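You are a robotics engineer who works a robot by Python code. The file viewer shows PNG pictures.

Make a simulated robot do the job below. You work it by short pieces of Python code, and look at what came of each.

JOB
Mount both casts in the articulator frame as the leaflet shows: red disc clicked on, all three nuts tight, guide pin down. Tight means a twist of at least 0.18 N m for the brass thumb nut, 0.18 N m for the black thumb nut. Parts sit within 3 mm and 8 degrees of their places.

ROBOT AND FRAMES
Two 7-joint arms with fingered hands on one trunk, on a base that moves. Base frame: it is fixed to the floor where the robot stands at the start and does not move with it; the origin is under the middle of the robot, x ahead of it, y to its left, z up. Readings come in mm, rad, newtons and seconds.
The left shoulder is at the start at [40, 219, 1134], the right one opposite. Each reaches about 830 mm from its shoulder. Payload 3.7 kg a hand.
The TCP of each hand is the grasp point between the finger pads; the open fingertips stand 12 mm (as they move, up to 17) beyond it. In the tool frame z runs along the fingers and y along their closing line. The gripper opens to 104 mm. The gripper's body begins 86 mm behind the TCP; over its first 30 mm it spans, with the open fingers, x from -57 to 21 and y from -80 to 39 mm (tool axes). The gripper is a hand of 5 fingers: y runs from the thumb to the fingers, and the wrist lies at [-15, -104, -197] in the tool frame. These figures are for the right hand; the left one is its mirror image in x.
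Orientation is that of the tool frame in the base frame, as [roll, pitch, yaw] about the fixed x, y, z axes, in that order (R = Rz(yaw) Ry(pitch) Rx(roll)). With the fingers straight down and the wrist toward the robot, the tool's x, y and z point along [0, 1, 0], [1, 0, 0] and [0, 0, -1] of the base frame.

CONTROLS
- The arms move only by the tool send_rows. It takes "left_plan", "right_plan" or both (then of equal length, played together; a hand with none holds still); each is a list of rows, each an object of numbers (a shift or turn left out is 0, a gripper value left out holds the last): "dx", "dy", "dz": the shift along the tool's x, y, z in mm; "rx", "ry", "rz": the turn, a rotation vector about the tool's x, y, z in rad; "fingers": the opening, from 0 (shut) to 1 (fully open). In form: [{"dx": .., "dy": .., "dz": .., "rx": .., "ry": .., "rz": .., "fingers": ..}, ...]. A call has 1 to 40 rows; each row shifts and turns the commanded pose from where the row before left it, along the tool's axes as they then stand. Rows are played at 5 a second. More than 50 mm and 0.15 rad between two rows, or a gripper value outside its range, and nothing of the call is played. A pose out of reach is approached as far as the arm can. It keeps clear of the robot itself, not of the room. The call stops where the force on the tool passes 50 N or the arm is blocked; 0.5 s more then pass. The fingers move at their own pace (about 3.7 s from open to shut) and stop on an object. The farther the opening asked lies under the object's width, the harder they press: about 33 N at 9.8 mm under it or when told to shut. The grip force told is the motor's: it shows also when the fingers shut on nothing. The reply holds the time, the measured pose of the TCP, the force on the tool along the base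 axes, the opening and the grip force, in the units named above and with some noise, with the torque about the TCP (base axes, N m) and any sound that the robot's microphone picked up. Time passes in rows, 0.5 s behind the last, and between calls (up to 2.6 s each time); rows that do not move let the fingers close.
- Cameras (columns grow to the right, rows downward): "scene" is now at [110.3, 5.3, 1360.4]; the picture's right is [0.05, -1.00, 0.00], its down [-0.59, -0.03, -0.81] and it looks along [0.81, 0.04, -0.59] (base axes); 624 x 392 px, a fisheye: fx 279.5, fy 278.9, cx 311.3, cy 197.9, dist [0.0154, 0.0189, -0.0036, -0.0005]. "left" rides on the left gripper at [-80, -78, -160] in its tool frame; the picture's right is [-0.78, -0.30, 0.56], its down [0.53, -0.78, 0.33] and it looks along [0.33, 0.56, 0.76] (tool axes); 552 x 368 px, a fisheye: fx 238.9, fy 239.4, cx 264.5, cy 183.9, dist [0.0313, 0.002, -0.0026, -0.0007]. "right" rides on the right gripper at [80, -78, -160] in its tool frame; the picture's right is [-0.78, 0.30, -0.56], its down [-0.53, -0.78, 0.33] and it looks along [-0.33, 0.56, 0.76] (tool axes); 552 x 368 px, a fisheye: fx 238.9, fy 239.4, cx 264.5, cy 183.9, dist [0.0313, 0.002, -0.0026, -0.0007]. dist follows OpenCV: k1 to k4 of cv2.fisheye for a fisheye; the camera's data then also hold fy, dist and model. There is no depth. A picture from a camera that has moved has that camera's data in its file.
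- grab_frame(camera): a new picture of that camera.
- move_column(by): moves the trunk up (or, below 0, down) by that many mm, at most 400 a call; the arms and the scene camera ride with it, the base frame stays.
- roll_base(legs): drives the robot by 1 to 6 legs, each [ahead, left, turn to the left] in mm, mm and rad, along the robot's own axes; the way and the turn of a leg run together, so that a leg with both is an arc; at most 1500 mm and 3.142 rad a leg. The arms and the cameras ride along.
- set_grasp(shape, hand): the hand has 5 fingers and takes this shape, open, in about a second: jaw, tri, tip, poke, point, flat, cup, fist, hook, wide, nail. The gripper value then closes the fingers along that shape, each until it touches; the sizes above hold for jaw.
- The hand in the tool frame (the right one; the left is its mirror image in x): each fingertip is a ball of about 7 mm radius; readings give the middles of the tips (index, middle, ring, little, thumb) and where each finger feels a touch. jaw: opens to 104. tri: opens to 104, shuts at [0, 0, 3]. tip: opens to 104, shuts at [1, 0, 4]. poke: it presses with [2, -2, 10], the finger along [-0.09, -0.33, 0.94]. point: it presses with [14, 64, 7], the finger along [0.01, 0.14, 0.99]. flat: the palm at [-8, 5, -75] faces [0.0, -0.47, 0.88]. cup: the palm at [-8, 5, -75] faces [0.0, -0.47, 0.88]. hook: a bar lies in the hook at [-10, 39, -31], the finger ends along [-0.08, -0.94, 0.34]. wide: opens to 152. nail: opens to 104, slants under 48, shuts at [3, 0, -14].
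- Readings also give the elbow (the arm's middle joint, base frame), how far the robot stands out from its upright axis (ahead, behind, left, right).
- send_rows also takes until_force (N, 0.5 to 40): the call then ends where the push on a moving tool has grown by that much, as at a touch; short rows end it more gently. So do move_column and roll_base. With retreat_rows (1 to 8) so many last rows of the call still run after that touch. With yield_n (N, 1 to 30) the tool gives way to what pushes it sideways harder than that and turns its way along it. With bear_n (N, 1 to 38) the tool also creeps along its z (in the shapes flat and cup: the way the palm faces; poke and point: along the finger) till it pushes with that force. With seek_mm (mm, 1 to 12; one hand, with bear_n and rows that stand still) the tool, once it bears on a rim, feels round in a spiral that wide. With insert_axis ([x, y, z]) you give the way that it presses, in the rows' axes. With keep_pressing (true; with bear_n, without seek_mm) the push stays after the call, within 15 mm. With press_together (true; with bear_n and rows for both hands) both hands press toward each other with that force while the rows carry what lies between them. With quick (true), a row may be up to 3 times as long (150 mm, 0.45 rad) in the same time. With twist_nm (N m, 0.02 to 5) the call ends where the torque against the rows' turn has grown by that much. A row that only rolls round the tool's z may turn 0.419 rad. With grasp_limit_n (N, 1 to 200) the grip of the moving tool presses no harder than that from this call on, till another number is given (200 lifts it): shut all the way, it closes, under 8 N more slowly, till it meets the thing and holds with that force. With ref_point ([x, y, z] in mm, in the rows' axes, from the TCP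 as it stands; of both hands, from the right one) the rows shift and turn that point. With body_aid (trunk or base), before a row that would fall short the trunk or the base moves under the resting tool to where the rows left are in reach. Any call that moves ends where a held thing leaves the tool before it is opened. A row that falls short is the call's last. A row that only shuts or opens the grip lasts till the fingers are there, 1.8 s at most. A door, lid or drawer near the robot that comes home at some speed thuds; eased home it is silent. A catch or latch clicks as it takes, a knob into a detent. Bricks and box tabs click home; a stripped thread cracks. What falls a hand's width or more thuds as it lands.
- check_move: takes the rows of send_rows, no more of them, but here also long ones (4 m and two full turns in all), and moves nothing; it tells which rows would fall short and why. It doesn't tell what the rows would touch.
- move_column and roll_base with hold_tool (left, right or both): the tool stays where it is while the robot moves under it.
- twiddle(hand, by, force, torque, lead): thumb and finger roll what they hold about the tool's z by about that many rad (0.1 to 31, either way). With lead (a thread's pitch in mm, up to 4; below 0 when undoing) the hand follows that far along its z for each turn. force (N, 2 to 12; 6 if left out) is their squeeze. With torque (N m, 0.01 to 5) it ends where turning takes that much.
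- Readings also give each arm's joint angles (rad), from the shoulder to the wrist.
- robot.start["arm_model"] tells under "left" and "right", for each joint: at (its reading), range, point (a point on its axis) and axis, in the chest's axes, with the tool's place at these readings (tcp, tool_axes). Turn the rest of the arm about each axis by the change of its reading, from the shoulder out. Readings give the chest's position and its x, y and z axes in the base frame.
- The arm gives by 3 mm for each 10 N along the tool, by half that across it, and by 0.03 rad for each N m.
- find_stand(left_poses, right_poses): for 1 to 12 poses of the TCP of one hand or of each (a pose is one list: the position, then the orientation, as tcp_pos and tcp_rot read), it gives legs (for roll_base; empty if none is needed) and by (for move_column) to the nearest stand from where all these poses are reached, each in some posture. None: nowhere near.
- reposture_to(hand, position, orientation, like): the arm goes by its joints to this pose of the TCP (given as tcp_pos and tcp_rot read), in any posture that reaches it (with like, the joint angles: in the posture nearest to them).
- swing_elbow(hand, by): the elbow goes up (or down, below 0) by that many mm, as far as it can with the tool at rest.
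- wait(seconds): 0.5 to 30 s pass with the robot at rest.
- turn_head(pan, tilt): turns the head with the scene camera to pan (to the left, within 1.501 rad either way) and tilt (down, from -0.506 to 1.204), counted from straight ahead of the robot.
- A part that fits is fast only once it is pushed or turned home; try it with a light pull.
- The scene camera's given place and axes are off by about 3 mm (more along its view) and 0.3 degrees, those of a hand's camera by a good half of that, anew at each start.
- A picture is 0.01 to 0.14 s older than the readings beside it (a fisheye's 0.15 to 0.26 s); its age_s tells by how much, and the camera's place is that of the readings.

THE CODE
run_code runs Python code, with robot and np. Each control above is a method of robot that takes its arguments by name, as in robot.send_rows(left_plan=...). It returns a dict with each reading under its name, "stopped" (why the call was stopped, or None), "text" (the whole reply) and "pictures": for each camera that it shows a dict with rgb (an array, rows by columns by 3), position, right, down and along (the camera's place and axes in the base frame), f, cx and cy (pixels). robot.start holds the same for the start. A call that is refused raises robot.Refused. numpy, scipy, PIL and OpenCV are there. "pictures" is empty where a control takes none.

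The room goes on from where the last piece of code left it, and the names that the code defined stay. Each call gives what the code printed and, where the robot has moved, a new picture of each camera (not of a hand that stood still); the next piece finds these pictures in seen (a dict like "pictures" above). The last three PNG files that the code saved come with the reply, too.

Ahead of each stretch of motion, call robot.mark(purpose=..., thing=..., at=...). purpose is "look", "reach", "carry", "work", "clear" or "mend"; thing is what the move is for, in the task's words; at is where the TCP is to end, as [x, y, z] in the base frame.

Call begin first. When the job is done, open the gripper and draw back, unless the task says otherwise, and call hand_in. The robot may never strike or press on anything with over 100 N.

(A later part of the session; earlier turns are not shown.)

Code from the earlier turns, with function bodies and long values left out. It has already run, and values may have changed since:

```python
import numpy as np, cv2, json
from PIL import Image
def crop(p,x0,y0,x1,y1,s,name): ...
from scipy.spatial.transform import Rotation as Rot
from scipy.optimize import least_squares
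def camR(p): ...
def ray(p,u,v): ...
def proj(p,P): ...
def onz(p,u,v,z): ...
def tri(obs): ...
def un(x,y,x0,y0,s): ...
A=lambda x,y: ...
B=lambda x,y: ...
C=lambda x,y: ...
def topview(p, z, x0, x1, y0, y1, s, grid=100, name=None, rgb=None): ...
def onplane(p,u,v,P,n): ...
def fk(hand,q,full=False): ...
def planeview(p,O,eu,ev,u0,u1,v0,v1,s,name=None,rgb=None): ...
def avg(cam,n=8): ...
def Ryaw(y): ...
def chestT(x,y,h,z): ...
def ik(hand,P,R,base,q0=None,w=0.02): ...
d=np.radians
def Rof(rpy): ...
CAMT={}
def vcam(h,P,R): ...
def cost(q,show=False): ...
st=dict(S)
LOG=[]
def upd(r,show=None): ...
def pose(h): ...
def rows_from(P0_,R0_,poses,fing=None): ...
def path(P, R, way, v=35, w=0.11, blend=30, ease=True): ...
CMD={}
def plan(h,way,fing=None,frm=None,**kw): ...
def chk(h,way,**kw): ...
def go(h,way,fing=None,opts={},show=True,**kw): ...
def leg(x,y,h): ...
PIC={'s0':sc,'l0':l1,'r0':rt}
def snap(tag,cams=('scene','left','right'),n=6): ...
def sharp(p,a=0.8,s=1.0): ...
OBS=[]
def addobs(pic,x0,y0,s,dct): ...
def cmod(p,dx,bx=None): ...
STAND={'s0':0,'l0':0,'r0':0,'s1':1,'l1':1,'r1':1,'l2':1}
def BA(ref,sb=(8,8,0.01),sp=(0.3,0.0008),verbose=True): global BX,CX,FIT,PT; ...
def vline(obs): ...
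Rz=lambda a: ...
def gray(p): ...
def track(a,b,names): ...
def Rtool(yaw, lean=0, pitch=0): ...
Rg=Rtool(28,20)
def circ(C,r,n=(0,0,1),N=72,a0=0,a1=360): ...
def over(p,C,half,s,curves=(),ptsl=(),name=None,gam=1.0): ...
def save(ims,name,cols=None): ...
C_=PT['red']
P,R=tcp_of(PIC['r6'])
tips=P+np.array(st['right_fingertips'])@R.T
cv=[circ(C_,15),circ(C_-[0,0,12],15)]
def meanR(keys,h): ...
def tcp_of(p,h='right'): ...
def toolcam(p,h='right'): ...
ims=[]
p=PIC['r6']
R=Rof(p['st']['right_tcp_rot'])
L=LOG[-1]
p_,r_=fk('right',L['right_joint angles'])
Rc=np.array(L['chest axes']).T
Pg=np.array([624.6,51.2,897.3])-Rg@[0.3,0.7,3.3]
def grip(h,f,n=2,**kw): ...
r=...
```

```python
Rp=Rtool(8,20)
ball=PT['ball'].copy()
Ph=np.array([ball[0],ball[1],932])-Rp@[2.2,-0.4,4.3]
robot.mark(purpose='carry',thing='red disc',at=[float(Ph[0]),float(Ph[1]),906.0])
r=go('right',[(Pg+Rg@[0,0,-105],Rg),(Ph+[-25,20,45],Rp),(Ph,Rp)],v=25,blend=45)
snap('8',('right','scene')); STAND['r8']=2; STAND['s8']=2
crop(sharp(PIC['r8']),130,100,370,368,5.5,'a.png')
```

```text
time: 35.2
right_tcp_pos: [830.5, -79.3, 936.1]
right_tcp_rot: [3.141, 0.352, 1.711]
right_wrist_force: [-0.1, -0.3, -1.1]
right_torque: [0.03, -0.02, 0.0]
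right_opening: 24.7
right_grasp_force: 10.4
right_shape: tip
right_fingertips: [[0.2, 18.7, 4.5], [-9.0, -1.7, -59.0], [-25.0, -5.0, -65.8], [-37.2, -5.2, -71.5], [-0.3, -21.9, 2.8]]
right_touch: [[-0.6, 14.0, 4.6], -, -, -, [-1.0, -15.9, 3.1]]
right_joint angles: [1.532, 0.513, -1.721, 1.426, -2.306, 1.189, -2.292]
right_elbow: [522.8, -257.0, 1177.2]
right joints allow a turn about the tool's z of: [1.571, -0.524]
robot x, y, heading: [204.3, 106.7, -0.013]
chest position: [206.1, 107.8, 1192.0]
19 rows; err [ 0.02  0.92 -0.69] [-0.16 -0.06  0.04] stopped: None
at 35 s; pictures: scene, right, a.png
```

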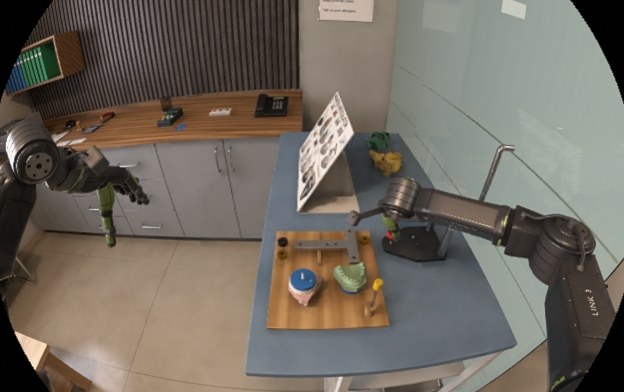

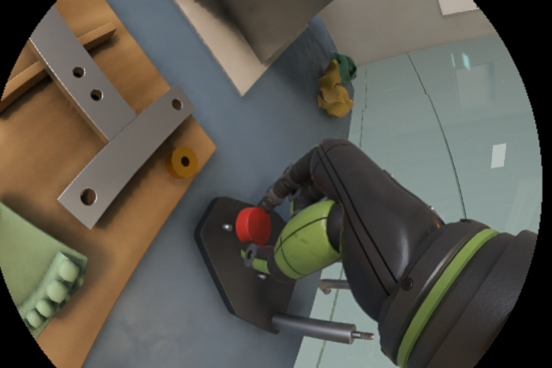

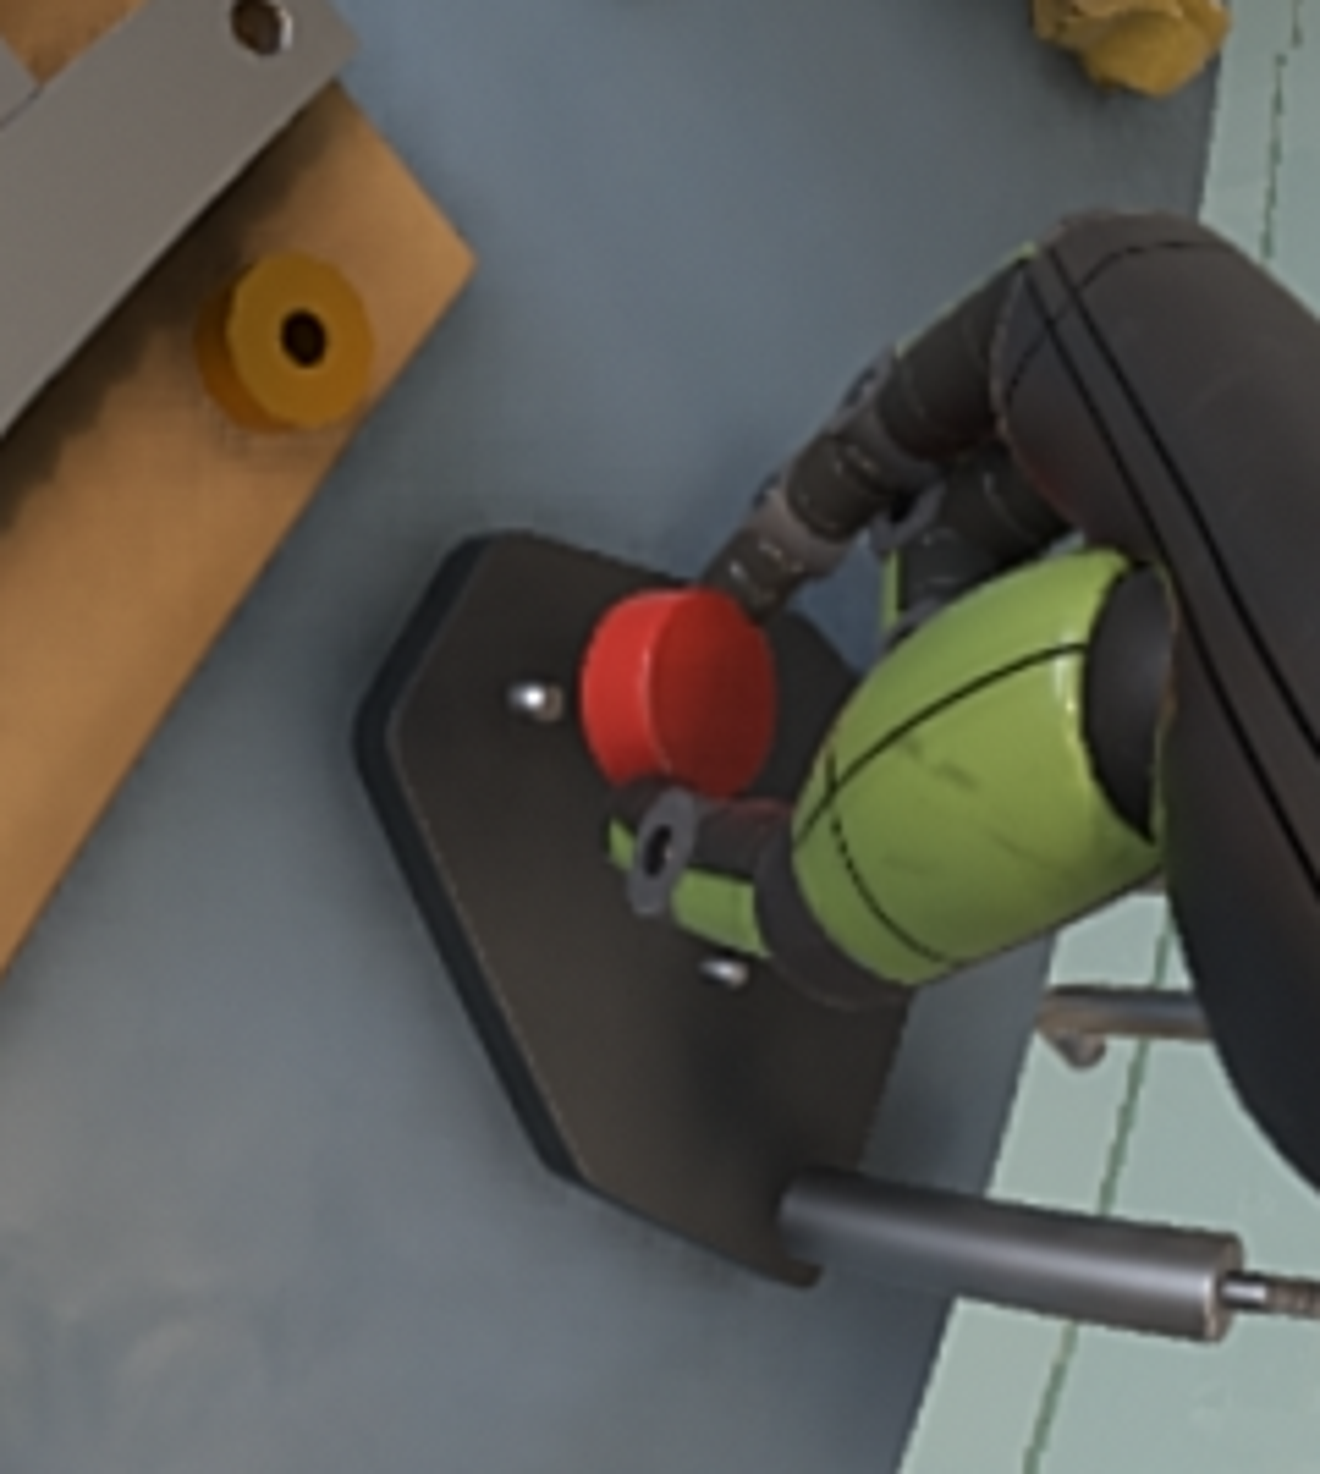

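```python
addobs('r8',130,100,5.5,{'hole a':(260,24),'brass2':(303,338),'tray fr':(478,262),'ball':(538,700),'peg1':(727,969),'sh1':(1226,1288),'handle':(1050,1010)})
def seg(a,b,n=None,m=1.5):
    a=np.array(a,float);b=np.array(b,float);L=np.linalg.norm(b-a);n=n or 12;t=np.linspace(m/L,1-m/L,n)
    return a+t[:,None]*(b-a),np.tile((b-a)/L,(n,1))
def arc(C,r,n,cam,a0,a1,N=20):
    # angle 0 faces the camera
    n=np.array(n,float);n/=np.linalg.norm(n);a=cam['position']-C;a=a-n*(a@n);a/=np.linalg.norm(a);b=np.cross(n,a);t=np.radians(np.linspace(a0,a1,N))
    return C+r*(np.cos(t)[:,None]*a+np.sin(t)[:,None]*b),-np.sin(t)[:,None]*a+np.cos(t)[:,None]*b
def sides(C0,C1,r,cam,N=8,which=(1,-1),m=1.0):
    n=(C1-C0)/np.linalg.norm(C1-C0);a=cam['position']-C0;a=a-n*(a@n);D=np.linalg.norm(a);a/=D;b=np.cross(n,a);c_=r/D;s_=np.sqrt(1-c_*c_)
    return [seg(C0+r*(c_*a+w*s_*b),C1+r*(c_*a+w*s_*b),N,m) for w in which]
def find_edges(p,uv,nn,rad):
    f=p.get('rgbf',p['rgb'].astype(np.float32)); ts=np.arange(-rad-.5,rad+.51,0.125); tt=np.stack([-nn[:,1],nn[:,0]],1); prof=0
    for o in(-0.6,0,0.6):
        xy=(uv[:,None]+ts[None,:,None]*nn[:,None]+o*tt[:,None]).astype(np.float32); prof=prof+cv2.remap(f.astype(np.float32),xy[...,0],xy[...,1],cv2.INTER_CUBIC)/3
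    from scipy.ndimage import gaussian_filter1d as g1
    g=np.linalg.norm(g1(prof,4,axis=1,order=1,mode='nearest'),axis=2)*8
    gw=g*np.exp(-0.5*(ts/(rad*1.3))**2); loc=(g>=np.roll(g,1,1))&(g>np.roll(g,-1,1)); loc[:,:5]=False;loc[:,-5:]=False
    i=np.argmax(gw*loc,1); k=np.arange(len(i)); ok=loc[k,i]; i=np.clip(i,1,len(ts)-2)
    a,b,c_=g[k,i-1],g[k,i],g[k,i+1]; off=ts[i]+0.125*0.5*(a-c_)/np.minimum(a-2*b+c_,-1e-9)*ok
    H,W=f.shape[:2]; ok&=(uv[:,0]>3)&(uv[:,0]<W-4)&(uv[:,1]>3)&(uv[:,1]<H-4)
    return uv+off[:,None]*nn,b*ok
def efit(model,x0,sig,cams,rads=(3,2,1.5),masks={},gmin=3,quiet=False):
    x0=np.array(x0,float);sig=np.array(sig,float);z=np.zeros(len(x0))
    def ev_(z,k):
        E=model(x0+z*sig,cams[k],k);return np.vstack([e[0] for e in E]),np.vstack([e[1] for e in E])
    for rad in rads:
        D={}
        for k,p in cams.items():
            X,T=ev_(z,k);uv=proj(p,X);t=proj(p,X+0.1*T)-uv;t/=np.linalg.norm(t,axis=1)[:,None];nn=np.stack([-t[:,1],t[:,0]],1)
            e,g=find_edges(p,uv,nn,rad);w=np.clip(g/12,0,1)*(g>gmin)
            for poly in masks.get(k,[]): w=w*np.array([cv2.pointPolygonTest(np.array(poly,np.float32),(float(a),float(b)),False)<0 for a,b in uv])
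            D[k]=(e,nn,w)
        def res(z): return np.concatenate([((proj(cams[k],ev_(z,k)[0])-D[k][0])*D[k][1]).sum(1)*D[k][2] for k in cams])
        def f(z):
            r=res(z)/0.3;return np.r_[np.sign(r)*np.sqrt(2*np.log1p(r*r/2))*0.6,z]
        s=least_squares(f,z);z=s.x
    sd=np.sqrt(np.diag(np.linalg.inv(s.jac.T@s.jac)))*sig;r=res(z)
    if not quiet: print('fit',x0+z*sig,'\n +-',sd,'med px',np.median(np.abs(r[r!=0])).round(2),'n',(r!=0).sum())
    return x0+z*sig
def curves(model,x,cam,k): return [e[0] for e in model(x,cam,k)]
def tiltn(a,b): n=np.array([np.tan(d(a)),np.tan(d(b)),1.]);return n/np.linalg.norm(n)
def m_cyl(x,cam,k): # centre of top, radius, height, tilt
    C=x[:3];n=tiltn(x[5],x[6]);Bc=C-n*x[4]
    return [arc(C,x[3],n,cam,95,265,30),arc(C,x[3]-0.3,n,cam,-70,70,16),arc(Bc,x[3],n,cam,-85,85,30)]+sides(Bc,C,x[3],cam,5)
BA(2,sb=(1,1,0.001),sp=(0.45,0.001))
FIT['r7']=cmod(PIC['r7'],CX['right'])
xr=efit(m_cyl,[624.6,51.3,901,16,12,0,0],[2,2,2,1,1,.01,.01],{k:FIT[k] for k in('r4','r6','l1','l3','s4')})
TH=[(236,246),(244,238),(252,238),(262,243),(285,243),(285,290),(236,290)]
x7=efit(m_cyl,xr,[2,2,.1,.01,.01,3,3],{'r7':FIT['r7']},masks={'r7':[TH]})
P7,R7=tcp_of(PIC['r7']);P8,R8=tcp_of(PIC['r8']);t7=R7.T@(x7[:3]-P7);print('top in tool',t7,P8)
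x8=efit(m_cyl,np.r_[P8+R8@t7,xr[3:]],[1,1,1,.01,.01,5,5],{'r8':FIT['r8']},masks={'r8':[TH]})
print(R8.T@(x8[:3]-P8))
save([over(FIT[k],x[:3],32,8,curves(m_cyl,x,FIT[k],k)) for k,x in(('r6',xr),('r7',x7),('r8',x8))],'a.png')
crop(sharp(PIC['r8']),0,0,260,368,4.2,'b.png')
crop((255*(sharp(PIC['r8'])/255.)**0.7).astype(np.uint8),185,185,385,355,7.5,'c.png')
```

```text
ball [829.87 -80.07 900.24] [0.98 0.8  1.18]
black [820.59 208.3  903.59] [1.03 0.69 1.25]
brass1 [776.44 203.76 903.53] [0.99 0.66 1.23]
brass2 [837.1   -8.28 904.34] [0.97 0.75 1.18]
handle [ 915.59 -369.67  864.91] [1.43 1.59 1.69]
hole a [858.41  30.68 912.16] [0.98 0.73 1.15]
hole b [762.67  26.01 912.14] [0.96 0.71 1.21]
hole c [807.18  90.26 911.67] [0.98 0.7  1.18]
hole d [807.91  70.61 912.23] [0.99 0.72 1.22]
hole f [803.51 160.03 911.99] [0.98 0.68 1.18]
leaf base [972.87  -9.84 884.2 ] [1.34 0.94 1.46]
leaf bl [962.44 180.92 883.05] [1.05 0.8  1.19]
peg1 [ 818.31 -150.28  901.11] [1.01 0.85 1.19]
peg2 [ 850.17 -148.85  901.33] [1.05 0.88 1.22]
pin top [ 621.39    0.06 1005.04] [0.89 0.66 1.12]
post1 [ 790.66 -215.07 1010.73] [1.08 0.95 1.26]
post2 [ 885.78 -208.31 1010.27] [1.36 1.17 1.49]
red [624.5   51.01 900.85] [0.9  0.65 1.18]
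sh1 [ 790.69 -215.19  990.26] [1.02 0.89 1.18]
sh2 [ 885.69 -208.79  989.25] [1.25 1.1  1.4 ]
stud top [673.95 144.07 959.22] [0.92 0.64 1.15]
tray fl [872.88 231.37 887.69] [1.02 0.7  1.16]
tray fr [885.38 -27.13 890.2 ] [1.05 0.81 1.21]
tray nl [574.85 214.32 888.97] [0.91 0.64 1.28]
tray nr [588.39 -42.31 890.83] [0.92 0.73 1.33]
ucpin [665.29 126.   945.05] [0.9  0.63 1.15]
scene [ 0.16 -2.75 -5.08] [-0.27 -0.21 -0.34] +- [1.   1.14 1.32]
left [ 0.77 -0.45  1.48] [-0.11 -0.04 -0.17] +- [0.77 0.69 1.29]
right [-0.41  0.71 -1.01] [-0.16  0.04 -0.27] +- [0.78 0.7  1.17]
stand 0 [ 1.06 -0.91] -0.015412328496304632
stand 1 [0.12 0.16] -0.04170966030665042
{'l0': 0.18, 'l1': 0.19, 'l2': 0.26, 'l3': 0.25, 'l4': 0.28, 'r0': 0.3, 'r1': 0.21, 'r4': 0.24, 'r6': 0.42, 'r8': 0.32, 's0': 0.28, 's1': 0.25, 's4': 0.24}
fit [624.43  51.11 900.85  15.61  10.81  -0.     0.  ] 
 +- [0.09 0.08 0.2  0.06 0.29 0.01 0.01] med px 0.21 n 430
fit [625.13  50.69 900.88  15.61  10.81  -2.85   3.17] 
 +- [0.17 0.14 0.1  0.01 0.01 0.74 0.96] med px 0.19 n 67
top in tool [-0.38  0.44  1.25] [831.24 -80.53 937.31]
fit [830.96 -80.16 937.02  15.61  10.81   2.56   0.66] 
 +- [0.52 0.53 0.59 0.01 0.01 0.9  0.77] med px 0.44 n 67
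[ 0.48 -0.23  0.14]
at 35 s; pictures: a.png, b.png, c.png
```

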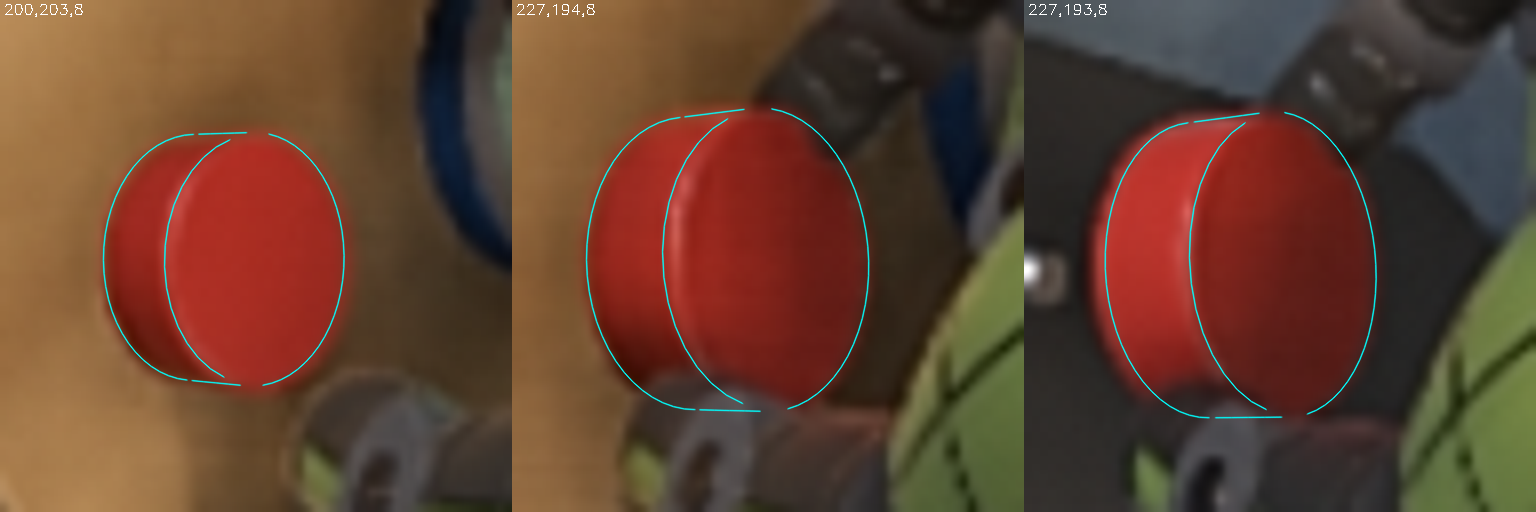

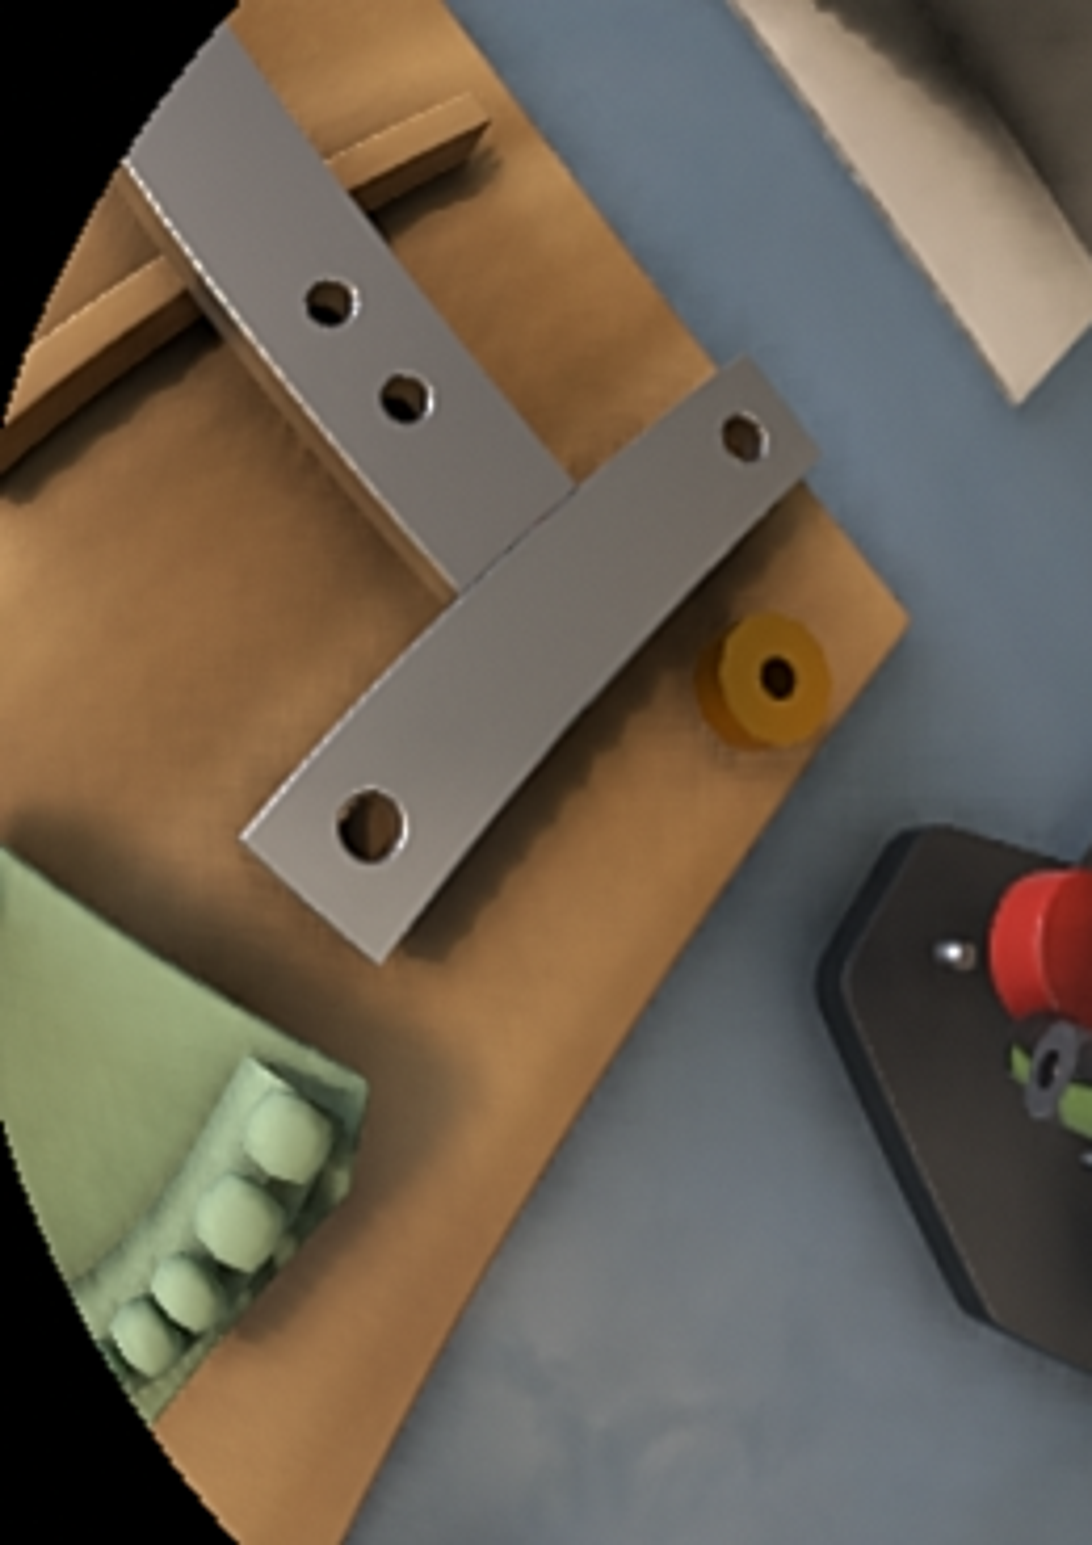

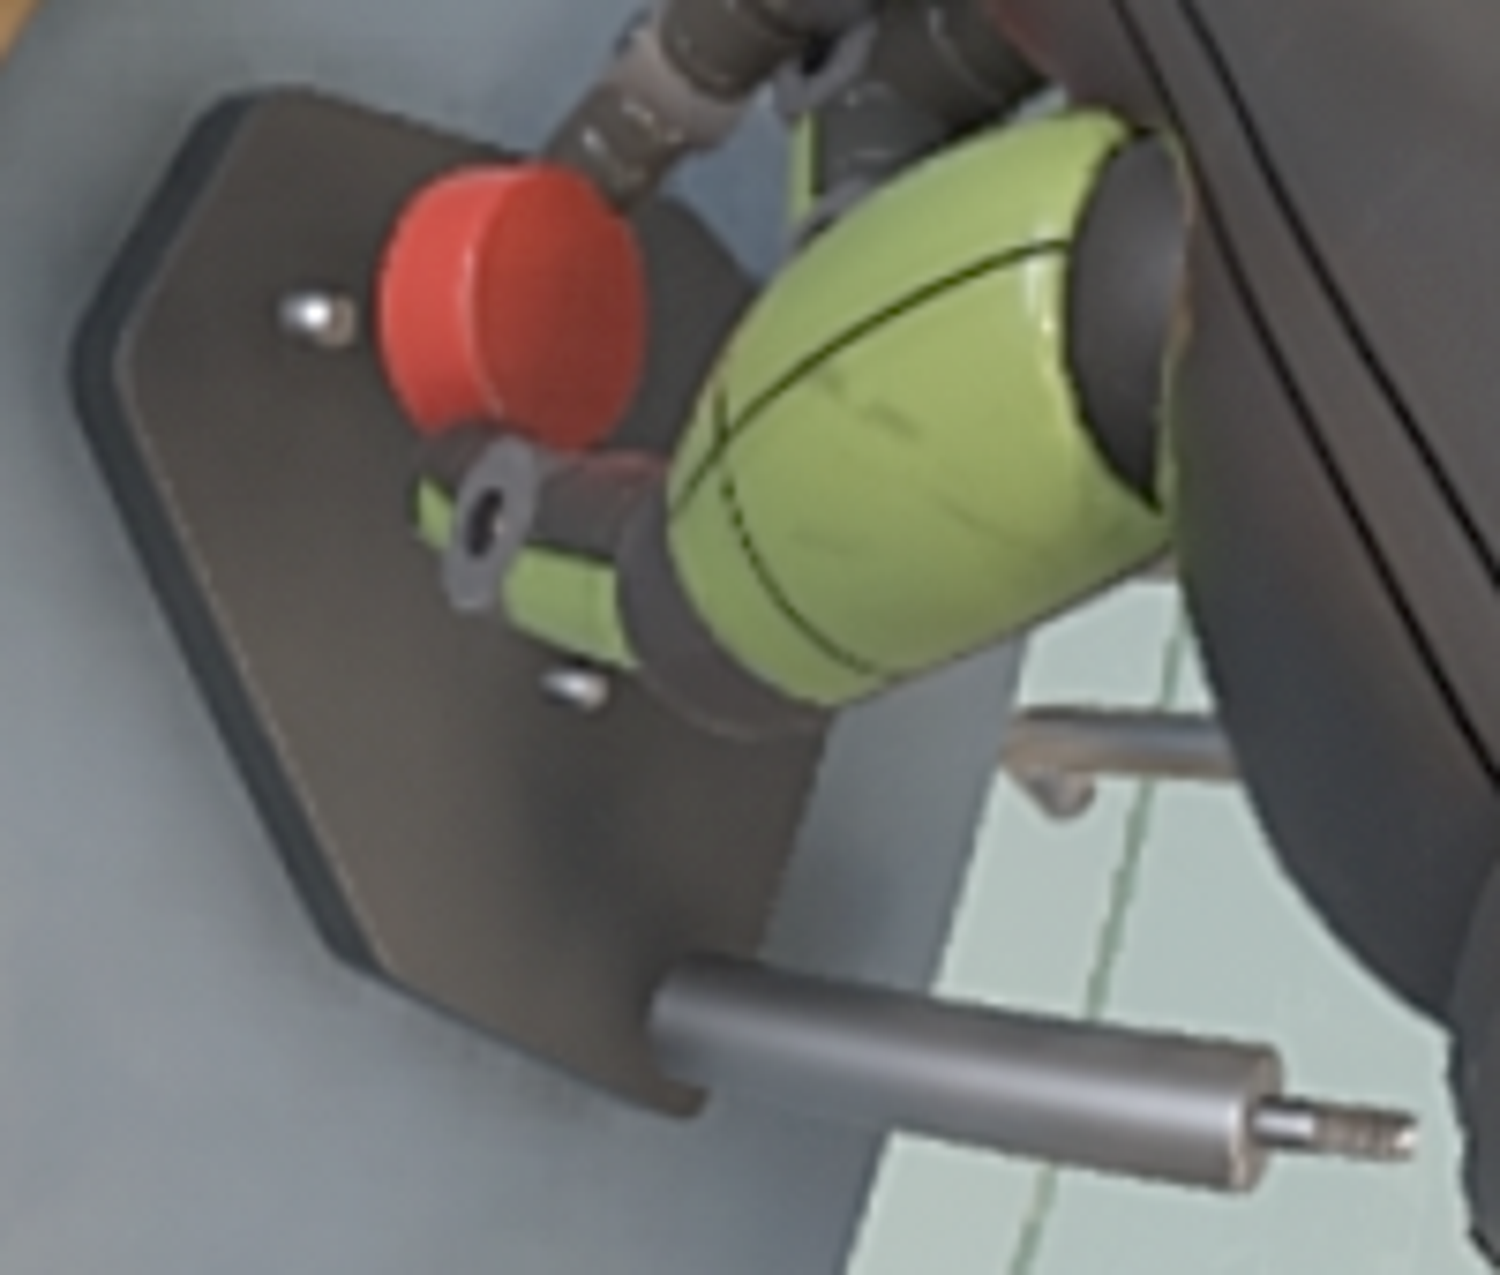

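```python
addobs('r8',0,0,4.2,{'hole b':(372,825),'hole c':(332,302),'hole d':(408,398),'leaf base':(1016,407)})
addobs('r8',185,185,7.5,{'post1':(1410,1135)})
BA(2,sb=(1,1,0.001),sp=(0.45,0.001),verbose=False)
def prism(V,z0,z1,cam,both=False,n=10,m=4):
    # V: ccw xy outline; silhouette edges only (plus near top edges if both)
    E=[]
    for i in range(len(V)):
        a,b=V[i],V[(i+1)%len(V)];nr=np.array([b[1]-a[1],a[0]-b[0]])
        face=nr@(cam['position'][:2]-a)>0
        z=z0 if face else z1
        E.append(seg([*a,z],[*b,z],n,m))
        if both: E.append(seg([*a,z1],[*b,z1],n,m))
    return E
def fr2w(x,u,v,z=None):
    c_,s_=np.cos(d(x[2])),np.sin(d(x[2]));w=np.array([x[0]+c_*u-s_*v,x[1]+s_*u+c_*v]);return w if z is None else np.r_[w,z]
def m_frame(x,cam,k):
    _,_,_,z0,z1,hw,vb,vc,fw,vf,pu,pv,pr=x
    V=[fr2w(x,*a) for a in[(-hw,vb),(hw,vb),(hw,vc),(fw,vf),(-fw,vf),(-hw,vc)]]
    E=prism(V,z0,z1,cam,both=(k=='r8'))
    for s_ in(1,-1):
        if k=='r8' and s_==1: continue
        E+=sides(fr2w(x,s_*pu,pv,925),fr2w(x,s_*pu,pv,986),pr,cam,12)
    return E
HM=[(234,215),(245,203),(262,200),(300,155),(330,135),(552,135),(552,368),(375,368),(350,290),(300,290),(240,275)]
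cams={k:FIT[k] for k in('r4','r8','l1','l3','s4','r1','s1')}
xf=efit(m_frame,[834.3,-149.6,3.7,886,896.5,62,-77,-9,19,91,47.5,-62,8.5],[1,0.05,1,2,2,3,3,5,3,3,1,1,1],cams,masks={'r8':[HM]})
save([over(FIT[k],fr2w(xf,0,0,925),h,260/h,curves(m_frame,xf,FIT[k],k)+[circ(fr2w(xf,*a,z),3) for a in[(16,0),(-16,0),(0,69.7)] for z in(xf[4],xf[4]+8)]) for k,h in(('r8',100),('l3',52),('r4',52),('l1',52),('s4',52),('r1',52))],'a.png',3)
def m_sil(x,cam,k):
    C=x[:3];n=tiltn(x[5],x[6]);Bc=C-n*x[4]/2;Tc=C+n*x[4]/2
    return [arc(Tc,x[3],n,cam,95,265,30),arc(Bc,x[3],n,cam,-85,85,30)]+sides(Bc,Tc,x[3],cam,5)
y7=efit(m_sil,[625,50.7,895.5,15.8,11,0,0],[2,2,.01,.3,1,.01,.01],{'r7':FIT['r7']},masks={'r7':[TH]})
y8=efit(m_sil,[830.5,-80,931.6,15.8,11,0,0],[2,2,.01,.3,1,2,2],{'r8':FIT['r8']},masks={'r8':[TH]})
print(P7,P8,fr2w(xf,0,69.7),[onz(FIT['r8'],*un(320,317,185,185,7.5),z) for z in(900,901)])
over(FIT['r8'],np.r_[y8[:2],920],40,12,curves(m_sil,y8,FIT['r8'],0)+[circ(fr2w(xf,0,69.7,z),3) for z in(xf[4],xf[4]+8)],name='b.png');
```

```text
scene [ 0.42 -2.94 -5.42] [-0.28 -0.2  -0.34] +- [1.   1.14 1.31]
left [ 0.46 -0.73  1.52] [-0.11 -0.01 -0.15] +- [0.77 0.69 1.29]
right [-0.51  1.28 -1.05] [-0.11  0.1  -0.25] +- [0.77 0.69 1.17]
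stand 0 [ 0.94 -1.03] -0.020768362920507318
stand 1 [0.46 0.11] -0.05166826632577473
{'l0': 0.18, 'l1': 0.2, 'l2': 0.27, 'l3': 0.26, 'l4': 0.28, 'r0': 0.32, 'r1': 0.21, 'r4': 0.26, 'r6': 0.41, 'r8': 0.23, 's0': 0.29, 's1': 0.23, 's4': 0.25}
fit [ 834.55 -149.6     4.01  885.53  894.97   64.84  -79.      8.17   21.55   90.23   48.23  -63.58   10.61] 
 +- [0.13 0.05 0.09 0.3  0.27 0.14 0.36 0.52 0.2  0.18 0.11 0.26 0.09] med px 0.18 n 742
Traceback (most recent call last):
  File "code26", line 32, in <module>
    y7=efit(m_sil,[625,50.7,895.5,15.8,11,0,0],[2,2,.01,.3,1,.01,.01],{'r7':FIT['r7']},masks={'r7':[TH]})
                                                                            ~~~^^^^^^
KeyError: 'r7'
at 35 s; pictures: a.png
```

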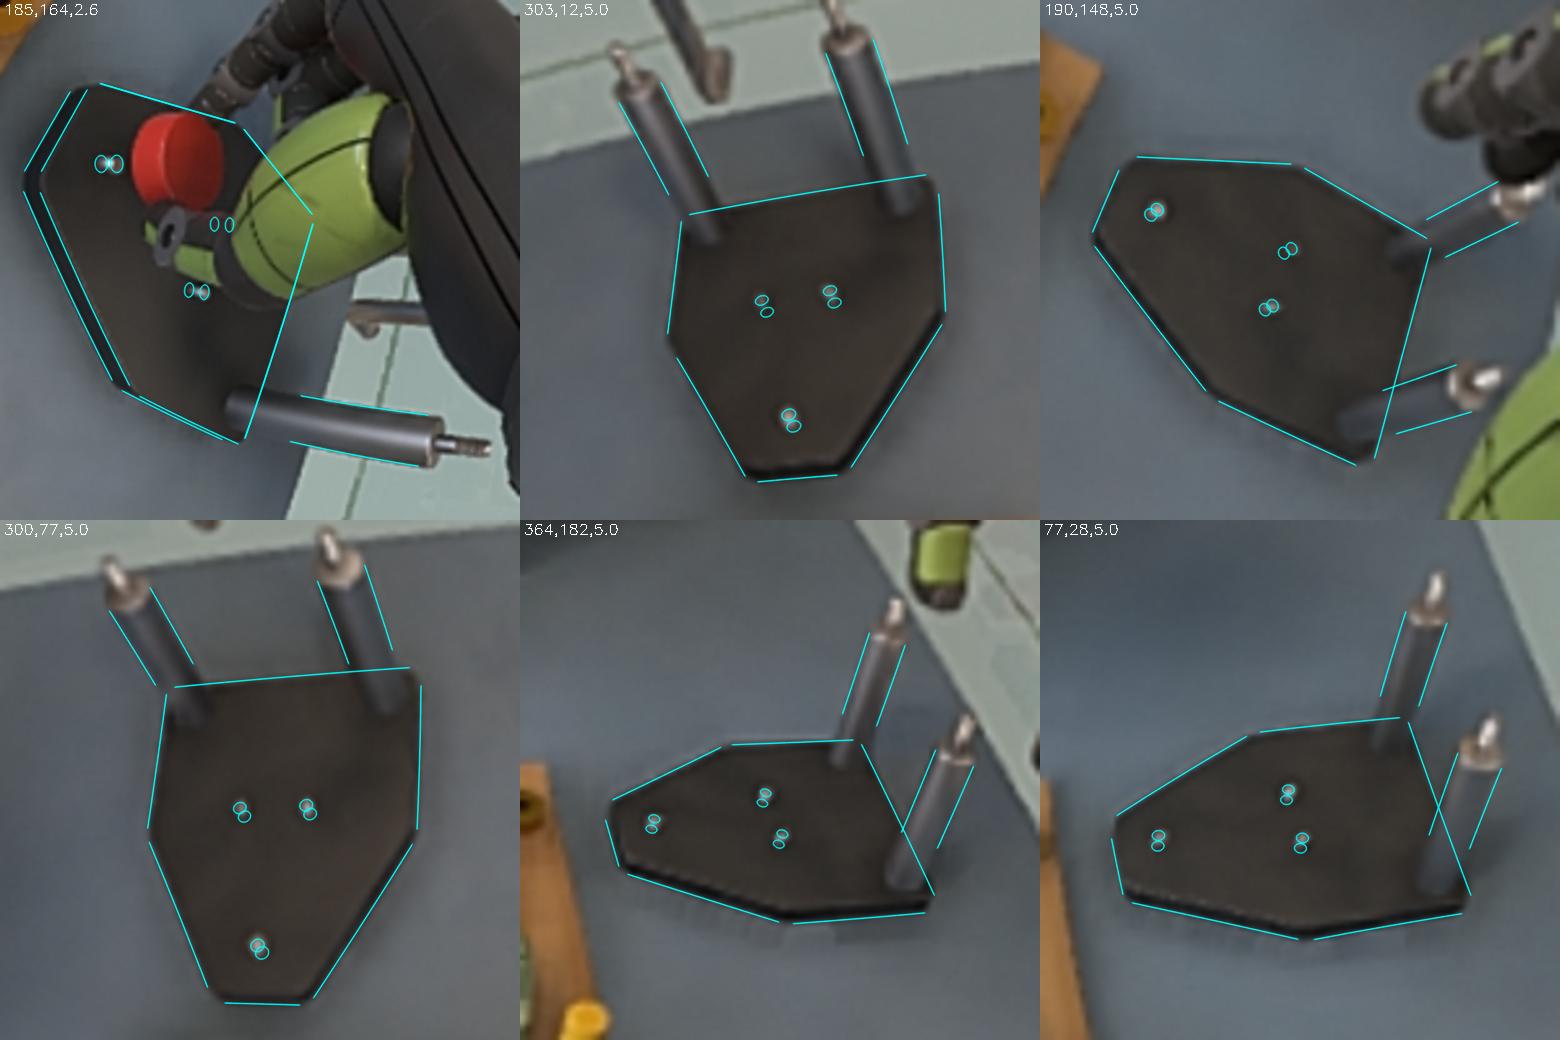

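```python
def F(k): return FIT[k] if k in FIT else cmod(PIC[k],CX[PIC[k]['cam']])
y7=efit(m_sil,[625,50.7,895.5,15.8,11,0,0],[2,2,.01,.3,1,.01,.01],{'r7':F('r7')},masks={'r7':[TH]})
def tcpF(k,h='right'):
    # TCP that goes with the fitted camera
    q=F(k);t=toolcam(PIC[k],h);R=camR(q)@camR(t).T;return q['position']-R@t['position'],R
P7,R7=tcpF('r7');P8,R8=tcpF('r8');c8=P8+R8@R7.T@(y7[:3]-P7);print(P7,P8,c8,CMD['right'][0])
y8=efit(m_sil,np.r_[c8,y7[3:]],[2,2,.01,.3,1,2,2],{'r8':FIT['r8']},masks={'r8':[TH]})
print(fr2w(xf,0,69.7),[onz(FIT['r8'],*un(320,317,185,185,7.5),z) for z in(899,900)],PT['ball'])
over(FIT['r8'],np.r_[y8[:2],920],40,12,curves(m_sil,y8,FIT['r8'],0)+[circ(fr2w(xf,0,69.7,z),3) for z in(xf[4],xf[4]+8)],name='b.png');
```

```text
fit [625.14  49.7  895.5   16.01  11.57  -0.     0.  ] 
 +- [0.14 0.15 0.01 0.18 0.42 0.01 0.01] med px 0.12 n 54
[624.37  51.18 901.93] [830.5  -80.12 937.03] [830.7  -81.79 930.61] [830.48 -80.22 936.79]
fit [830.52 -81.12 930.61  16.09  11.27   0.36   1.03] 
 +- [0.14 0.14 0.01 0.18 0.59 1.17 1.28] med px 0.11 n 54
[829.68 -80.07] [array([830.12, -81.03, 899.  ]), array([829.52, -80.29, 900.  ])] [830.06 -80.66 900.  ]
at 35 s; pictures: b.png
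```

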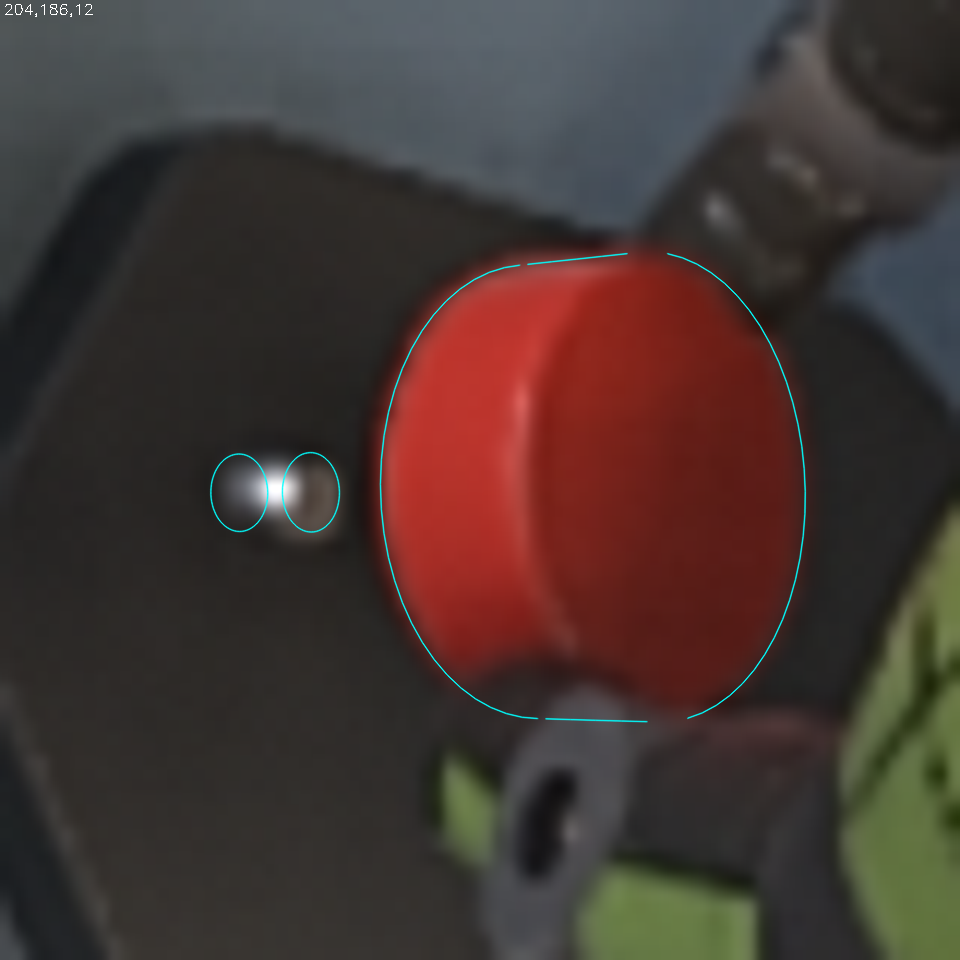

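```python
Pc=CMD['right'][0]+[-0.9,0.8,0]
r=go('right',[(np.r_[Pc[:2],922],None),(np.r_[Pc[:2],905.5],None)],v=3,blend=3,opts=dict(until_force=5))
snap('9',('right',)); STAND['r9']=2
crop(sharp(PIC['r9']),190,150,350,310,7,'a.png')
```

```text
time: 38.8
right_tcp_pos: [831.7, -81.6, 907.3]
right_tcp_rot: [3.138, 0.354, 1.708]
right_wrist_force: [-0.8, -2.9, 2.5]
right_torque: [0.02, -0.08, -0.02]
right_opening: 24.3
right_grasp_force: 22.0
right_shape: tip
right_fingertips: [[2.5, 19.2, 4.0], [-9.0, -1.7, -59.0], [-25.0, -5.0, -65.8], [-37.2, -5.2, -71.5], [-1.6, -21.0, 2.3]]
right_touch: [[2.6, 15.7, 5.5], -, -, -, [0.1, -15.9, 2.9]]
right_joint angles: [1.484, 0.501, -1.742, 1.4, -2.354, 1.148, -2.257]
right_elbow: [525.6, -254.9, 1162.5]
right joints allow a turn about the tool's z of: [1.571, -0.524]
robot x, y, heading: [204.3, 106.7, -0.013]
chest position: [205.6, 107.4, 1192.0]
stopped in row 13 (right hand): the force on the tool changed by as much as was asked; the commanded pose now lies on the row's line, as far along as the tool got
13 rows; err [ 2.12 -2.18  1.8 ] [-0.25 -0.23 -0.07] stopped: stopped in row 13 (right hand): the force on the tool changed by as much as was asked; the commanded pose now lies on the row's line, as far along as the tool got
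at 39 s; pictures: scene, right, a.png
```

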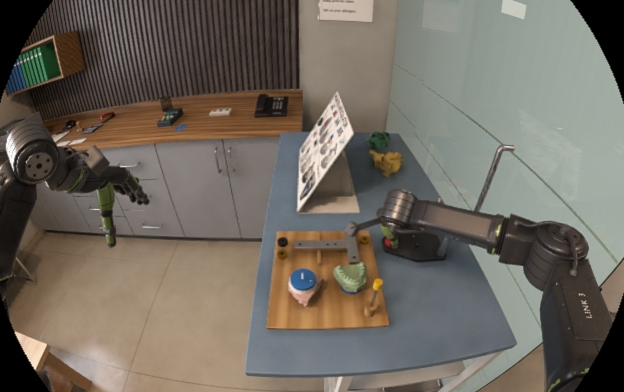

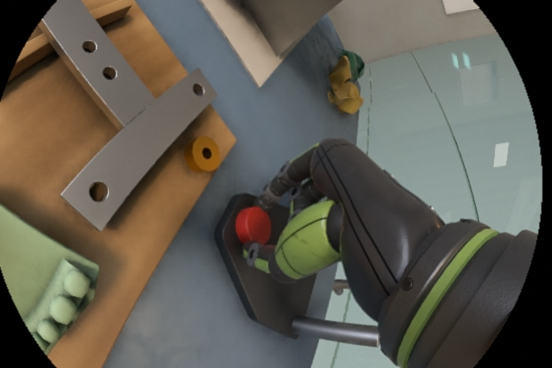

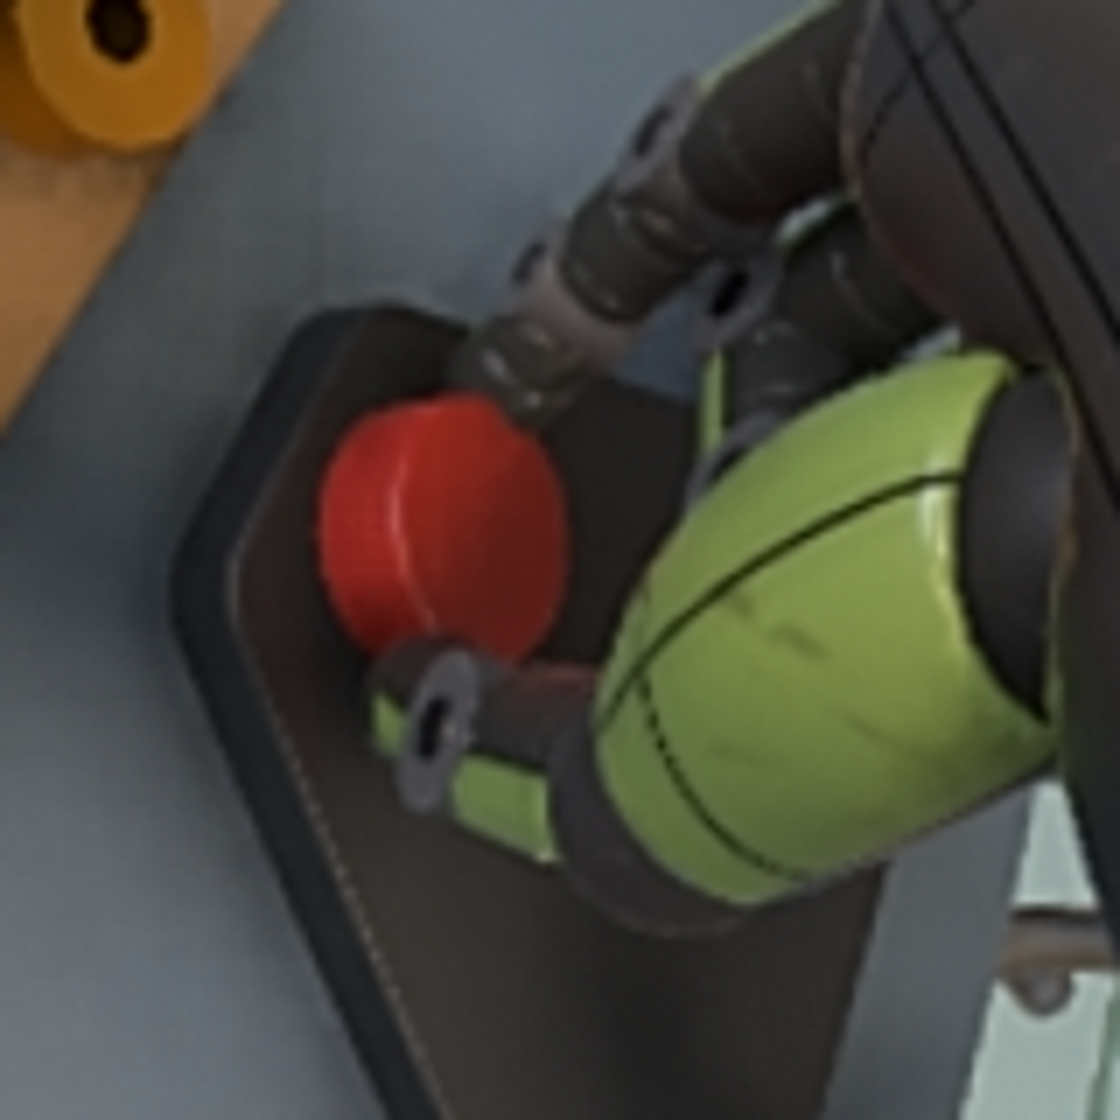

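```python
P9,R9=tcpF('r9'); print(P9)
CMD['right']=(np.r_[Pc[:2],906.6],Rp)
robot.mark(purpose='work',thing='red disc',at=[830,-80,918])
r=grip('right',0.38,n=0)
Rv=Rtool(8,8)
rows,end=plan('right',[((830,-80,924),Rtool(8,16)),((830,-79,927),Rv)],v=8,w=0.05,blend=2)
for i,x in enumerate(rows):
    if i>=3: x['fingers']=0.0
rows+=[{'fingers':0.0}]*3
r=upd(robot.send_rows(right_plan=rows),'right'); CMD['right']=end
r=go('right',[((830,-79,910),None)],v=2,ease=False,opts=dict(until_force=20))
snap('10',('right',)); STAND['r10']=2
crop(sharp(PIC['r10']),190,150,350,310,7,'a.png')
```

```text
[831.02 -82.61 909.1 ]
time: 40.9
right_tcp_pos: [831.8, -82.1, 907.4]
right_tcp_rot: [3.14, 0.356, 1.709]
right_wrist_force: [0.1, 0.2, -0.9]
right_mean force: [0.13, -0.44, 0.66]
right_torque: [-0.02, -0.03, 0.04]
right_opening: 42.2
right_grasp_force: 0.2
right_shape: tip
right_fingertips: [[1.3, 27.2, 4.0], [-9.3, -4.5, -47.7], [-25.3, -6.4, -58.4], [-37.3, -6.3, -63.3], [-0.7, -27.6, 2.9]]
right_joint angles: [1.484, 0.503, -1.742, 1.401, -2.353, 1.148, -2.258]
right_elbow: [525.6, -254.9, 1162.5]
right joints allow a turn about the tool's z of: [1.571, -0.524]
robot x, y, heading: [204.3, 106.8, -0.013]
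chest position: [206.1, 107.8, 1191.9]
time: 43.4
right_tcp_pos: [830.4, -78.5, 927.7]
right_tcp_rot: [3.139, 0.143, 1.707]
right_wrist_force: [-0.9, -0.3, 0.1]
right_mean force: [0.15, 0.06, 0.15]
right_torque: [-0.01, 0.03, -0.01]
right_opening: 15.6
right_grasp_force: 0.1
right_shape: tip
right_fingertips: [[0.8, 7.4, 4.1], [-8.8, -4.4, -47.1], [-24.9, -6.9, -56.2], [-37.1, -8.0, -61.7], [-0.2, -22.9, 3.0]]
right_joint angles: [1.485, 0.593, -1.653, 1.419, -2.196, 1.04, -2.314]
right_elbow: [506.8, -278.4, 1166.3]
right joints allow a turn about the tool's z of: [1.745, -0.349]
robot x, y, heading: [204.3, 106.7, -0.013]
chest position: [206.1, 107.6, 1191.9]
time: 45.8
right_tcp_pos: [828.9, -76.6, 917.8]
right_tcp_rot: [3.137, 0.141, 1.709]
right_wrist_force: [-3.8, 0.9, 11.5]
right_torque: [0.0, 0.16, 0.0]
right_opening: 0.0
right_grasp_force: 19.1
right_shape: tip
right_fingertips: [[5.9, -0.2, 2.3], [-9.3, -3.8, -53.9], [-25.6, -5.7, -60.9], [-37.4, -7.0, -67.2], [-2.2, -7.5, 3.5]]
right_touch: [-, -, -, -, [0.8, -8.4, 9.3]]
right_joint angles: [1.464, 0.585, -1.656, 1.401, -2.208, 1.021, -2.309]
right_elbow: [511.6, -273.1, 1160.7]
right joints allow a turn about the tool's z of: [1.745, -0.349]
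robot x, y, heading: [204.2, 106.8, -0.013]
chest position: [202.4, 108.9, 1191.7]
heard: snap
9 rows; err [-1.1  2.4  7.8] [-0.04 -0.27 -0.04] stopped: None
at 46 s; pictures: scene, right, a.png
```

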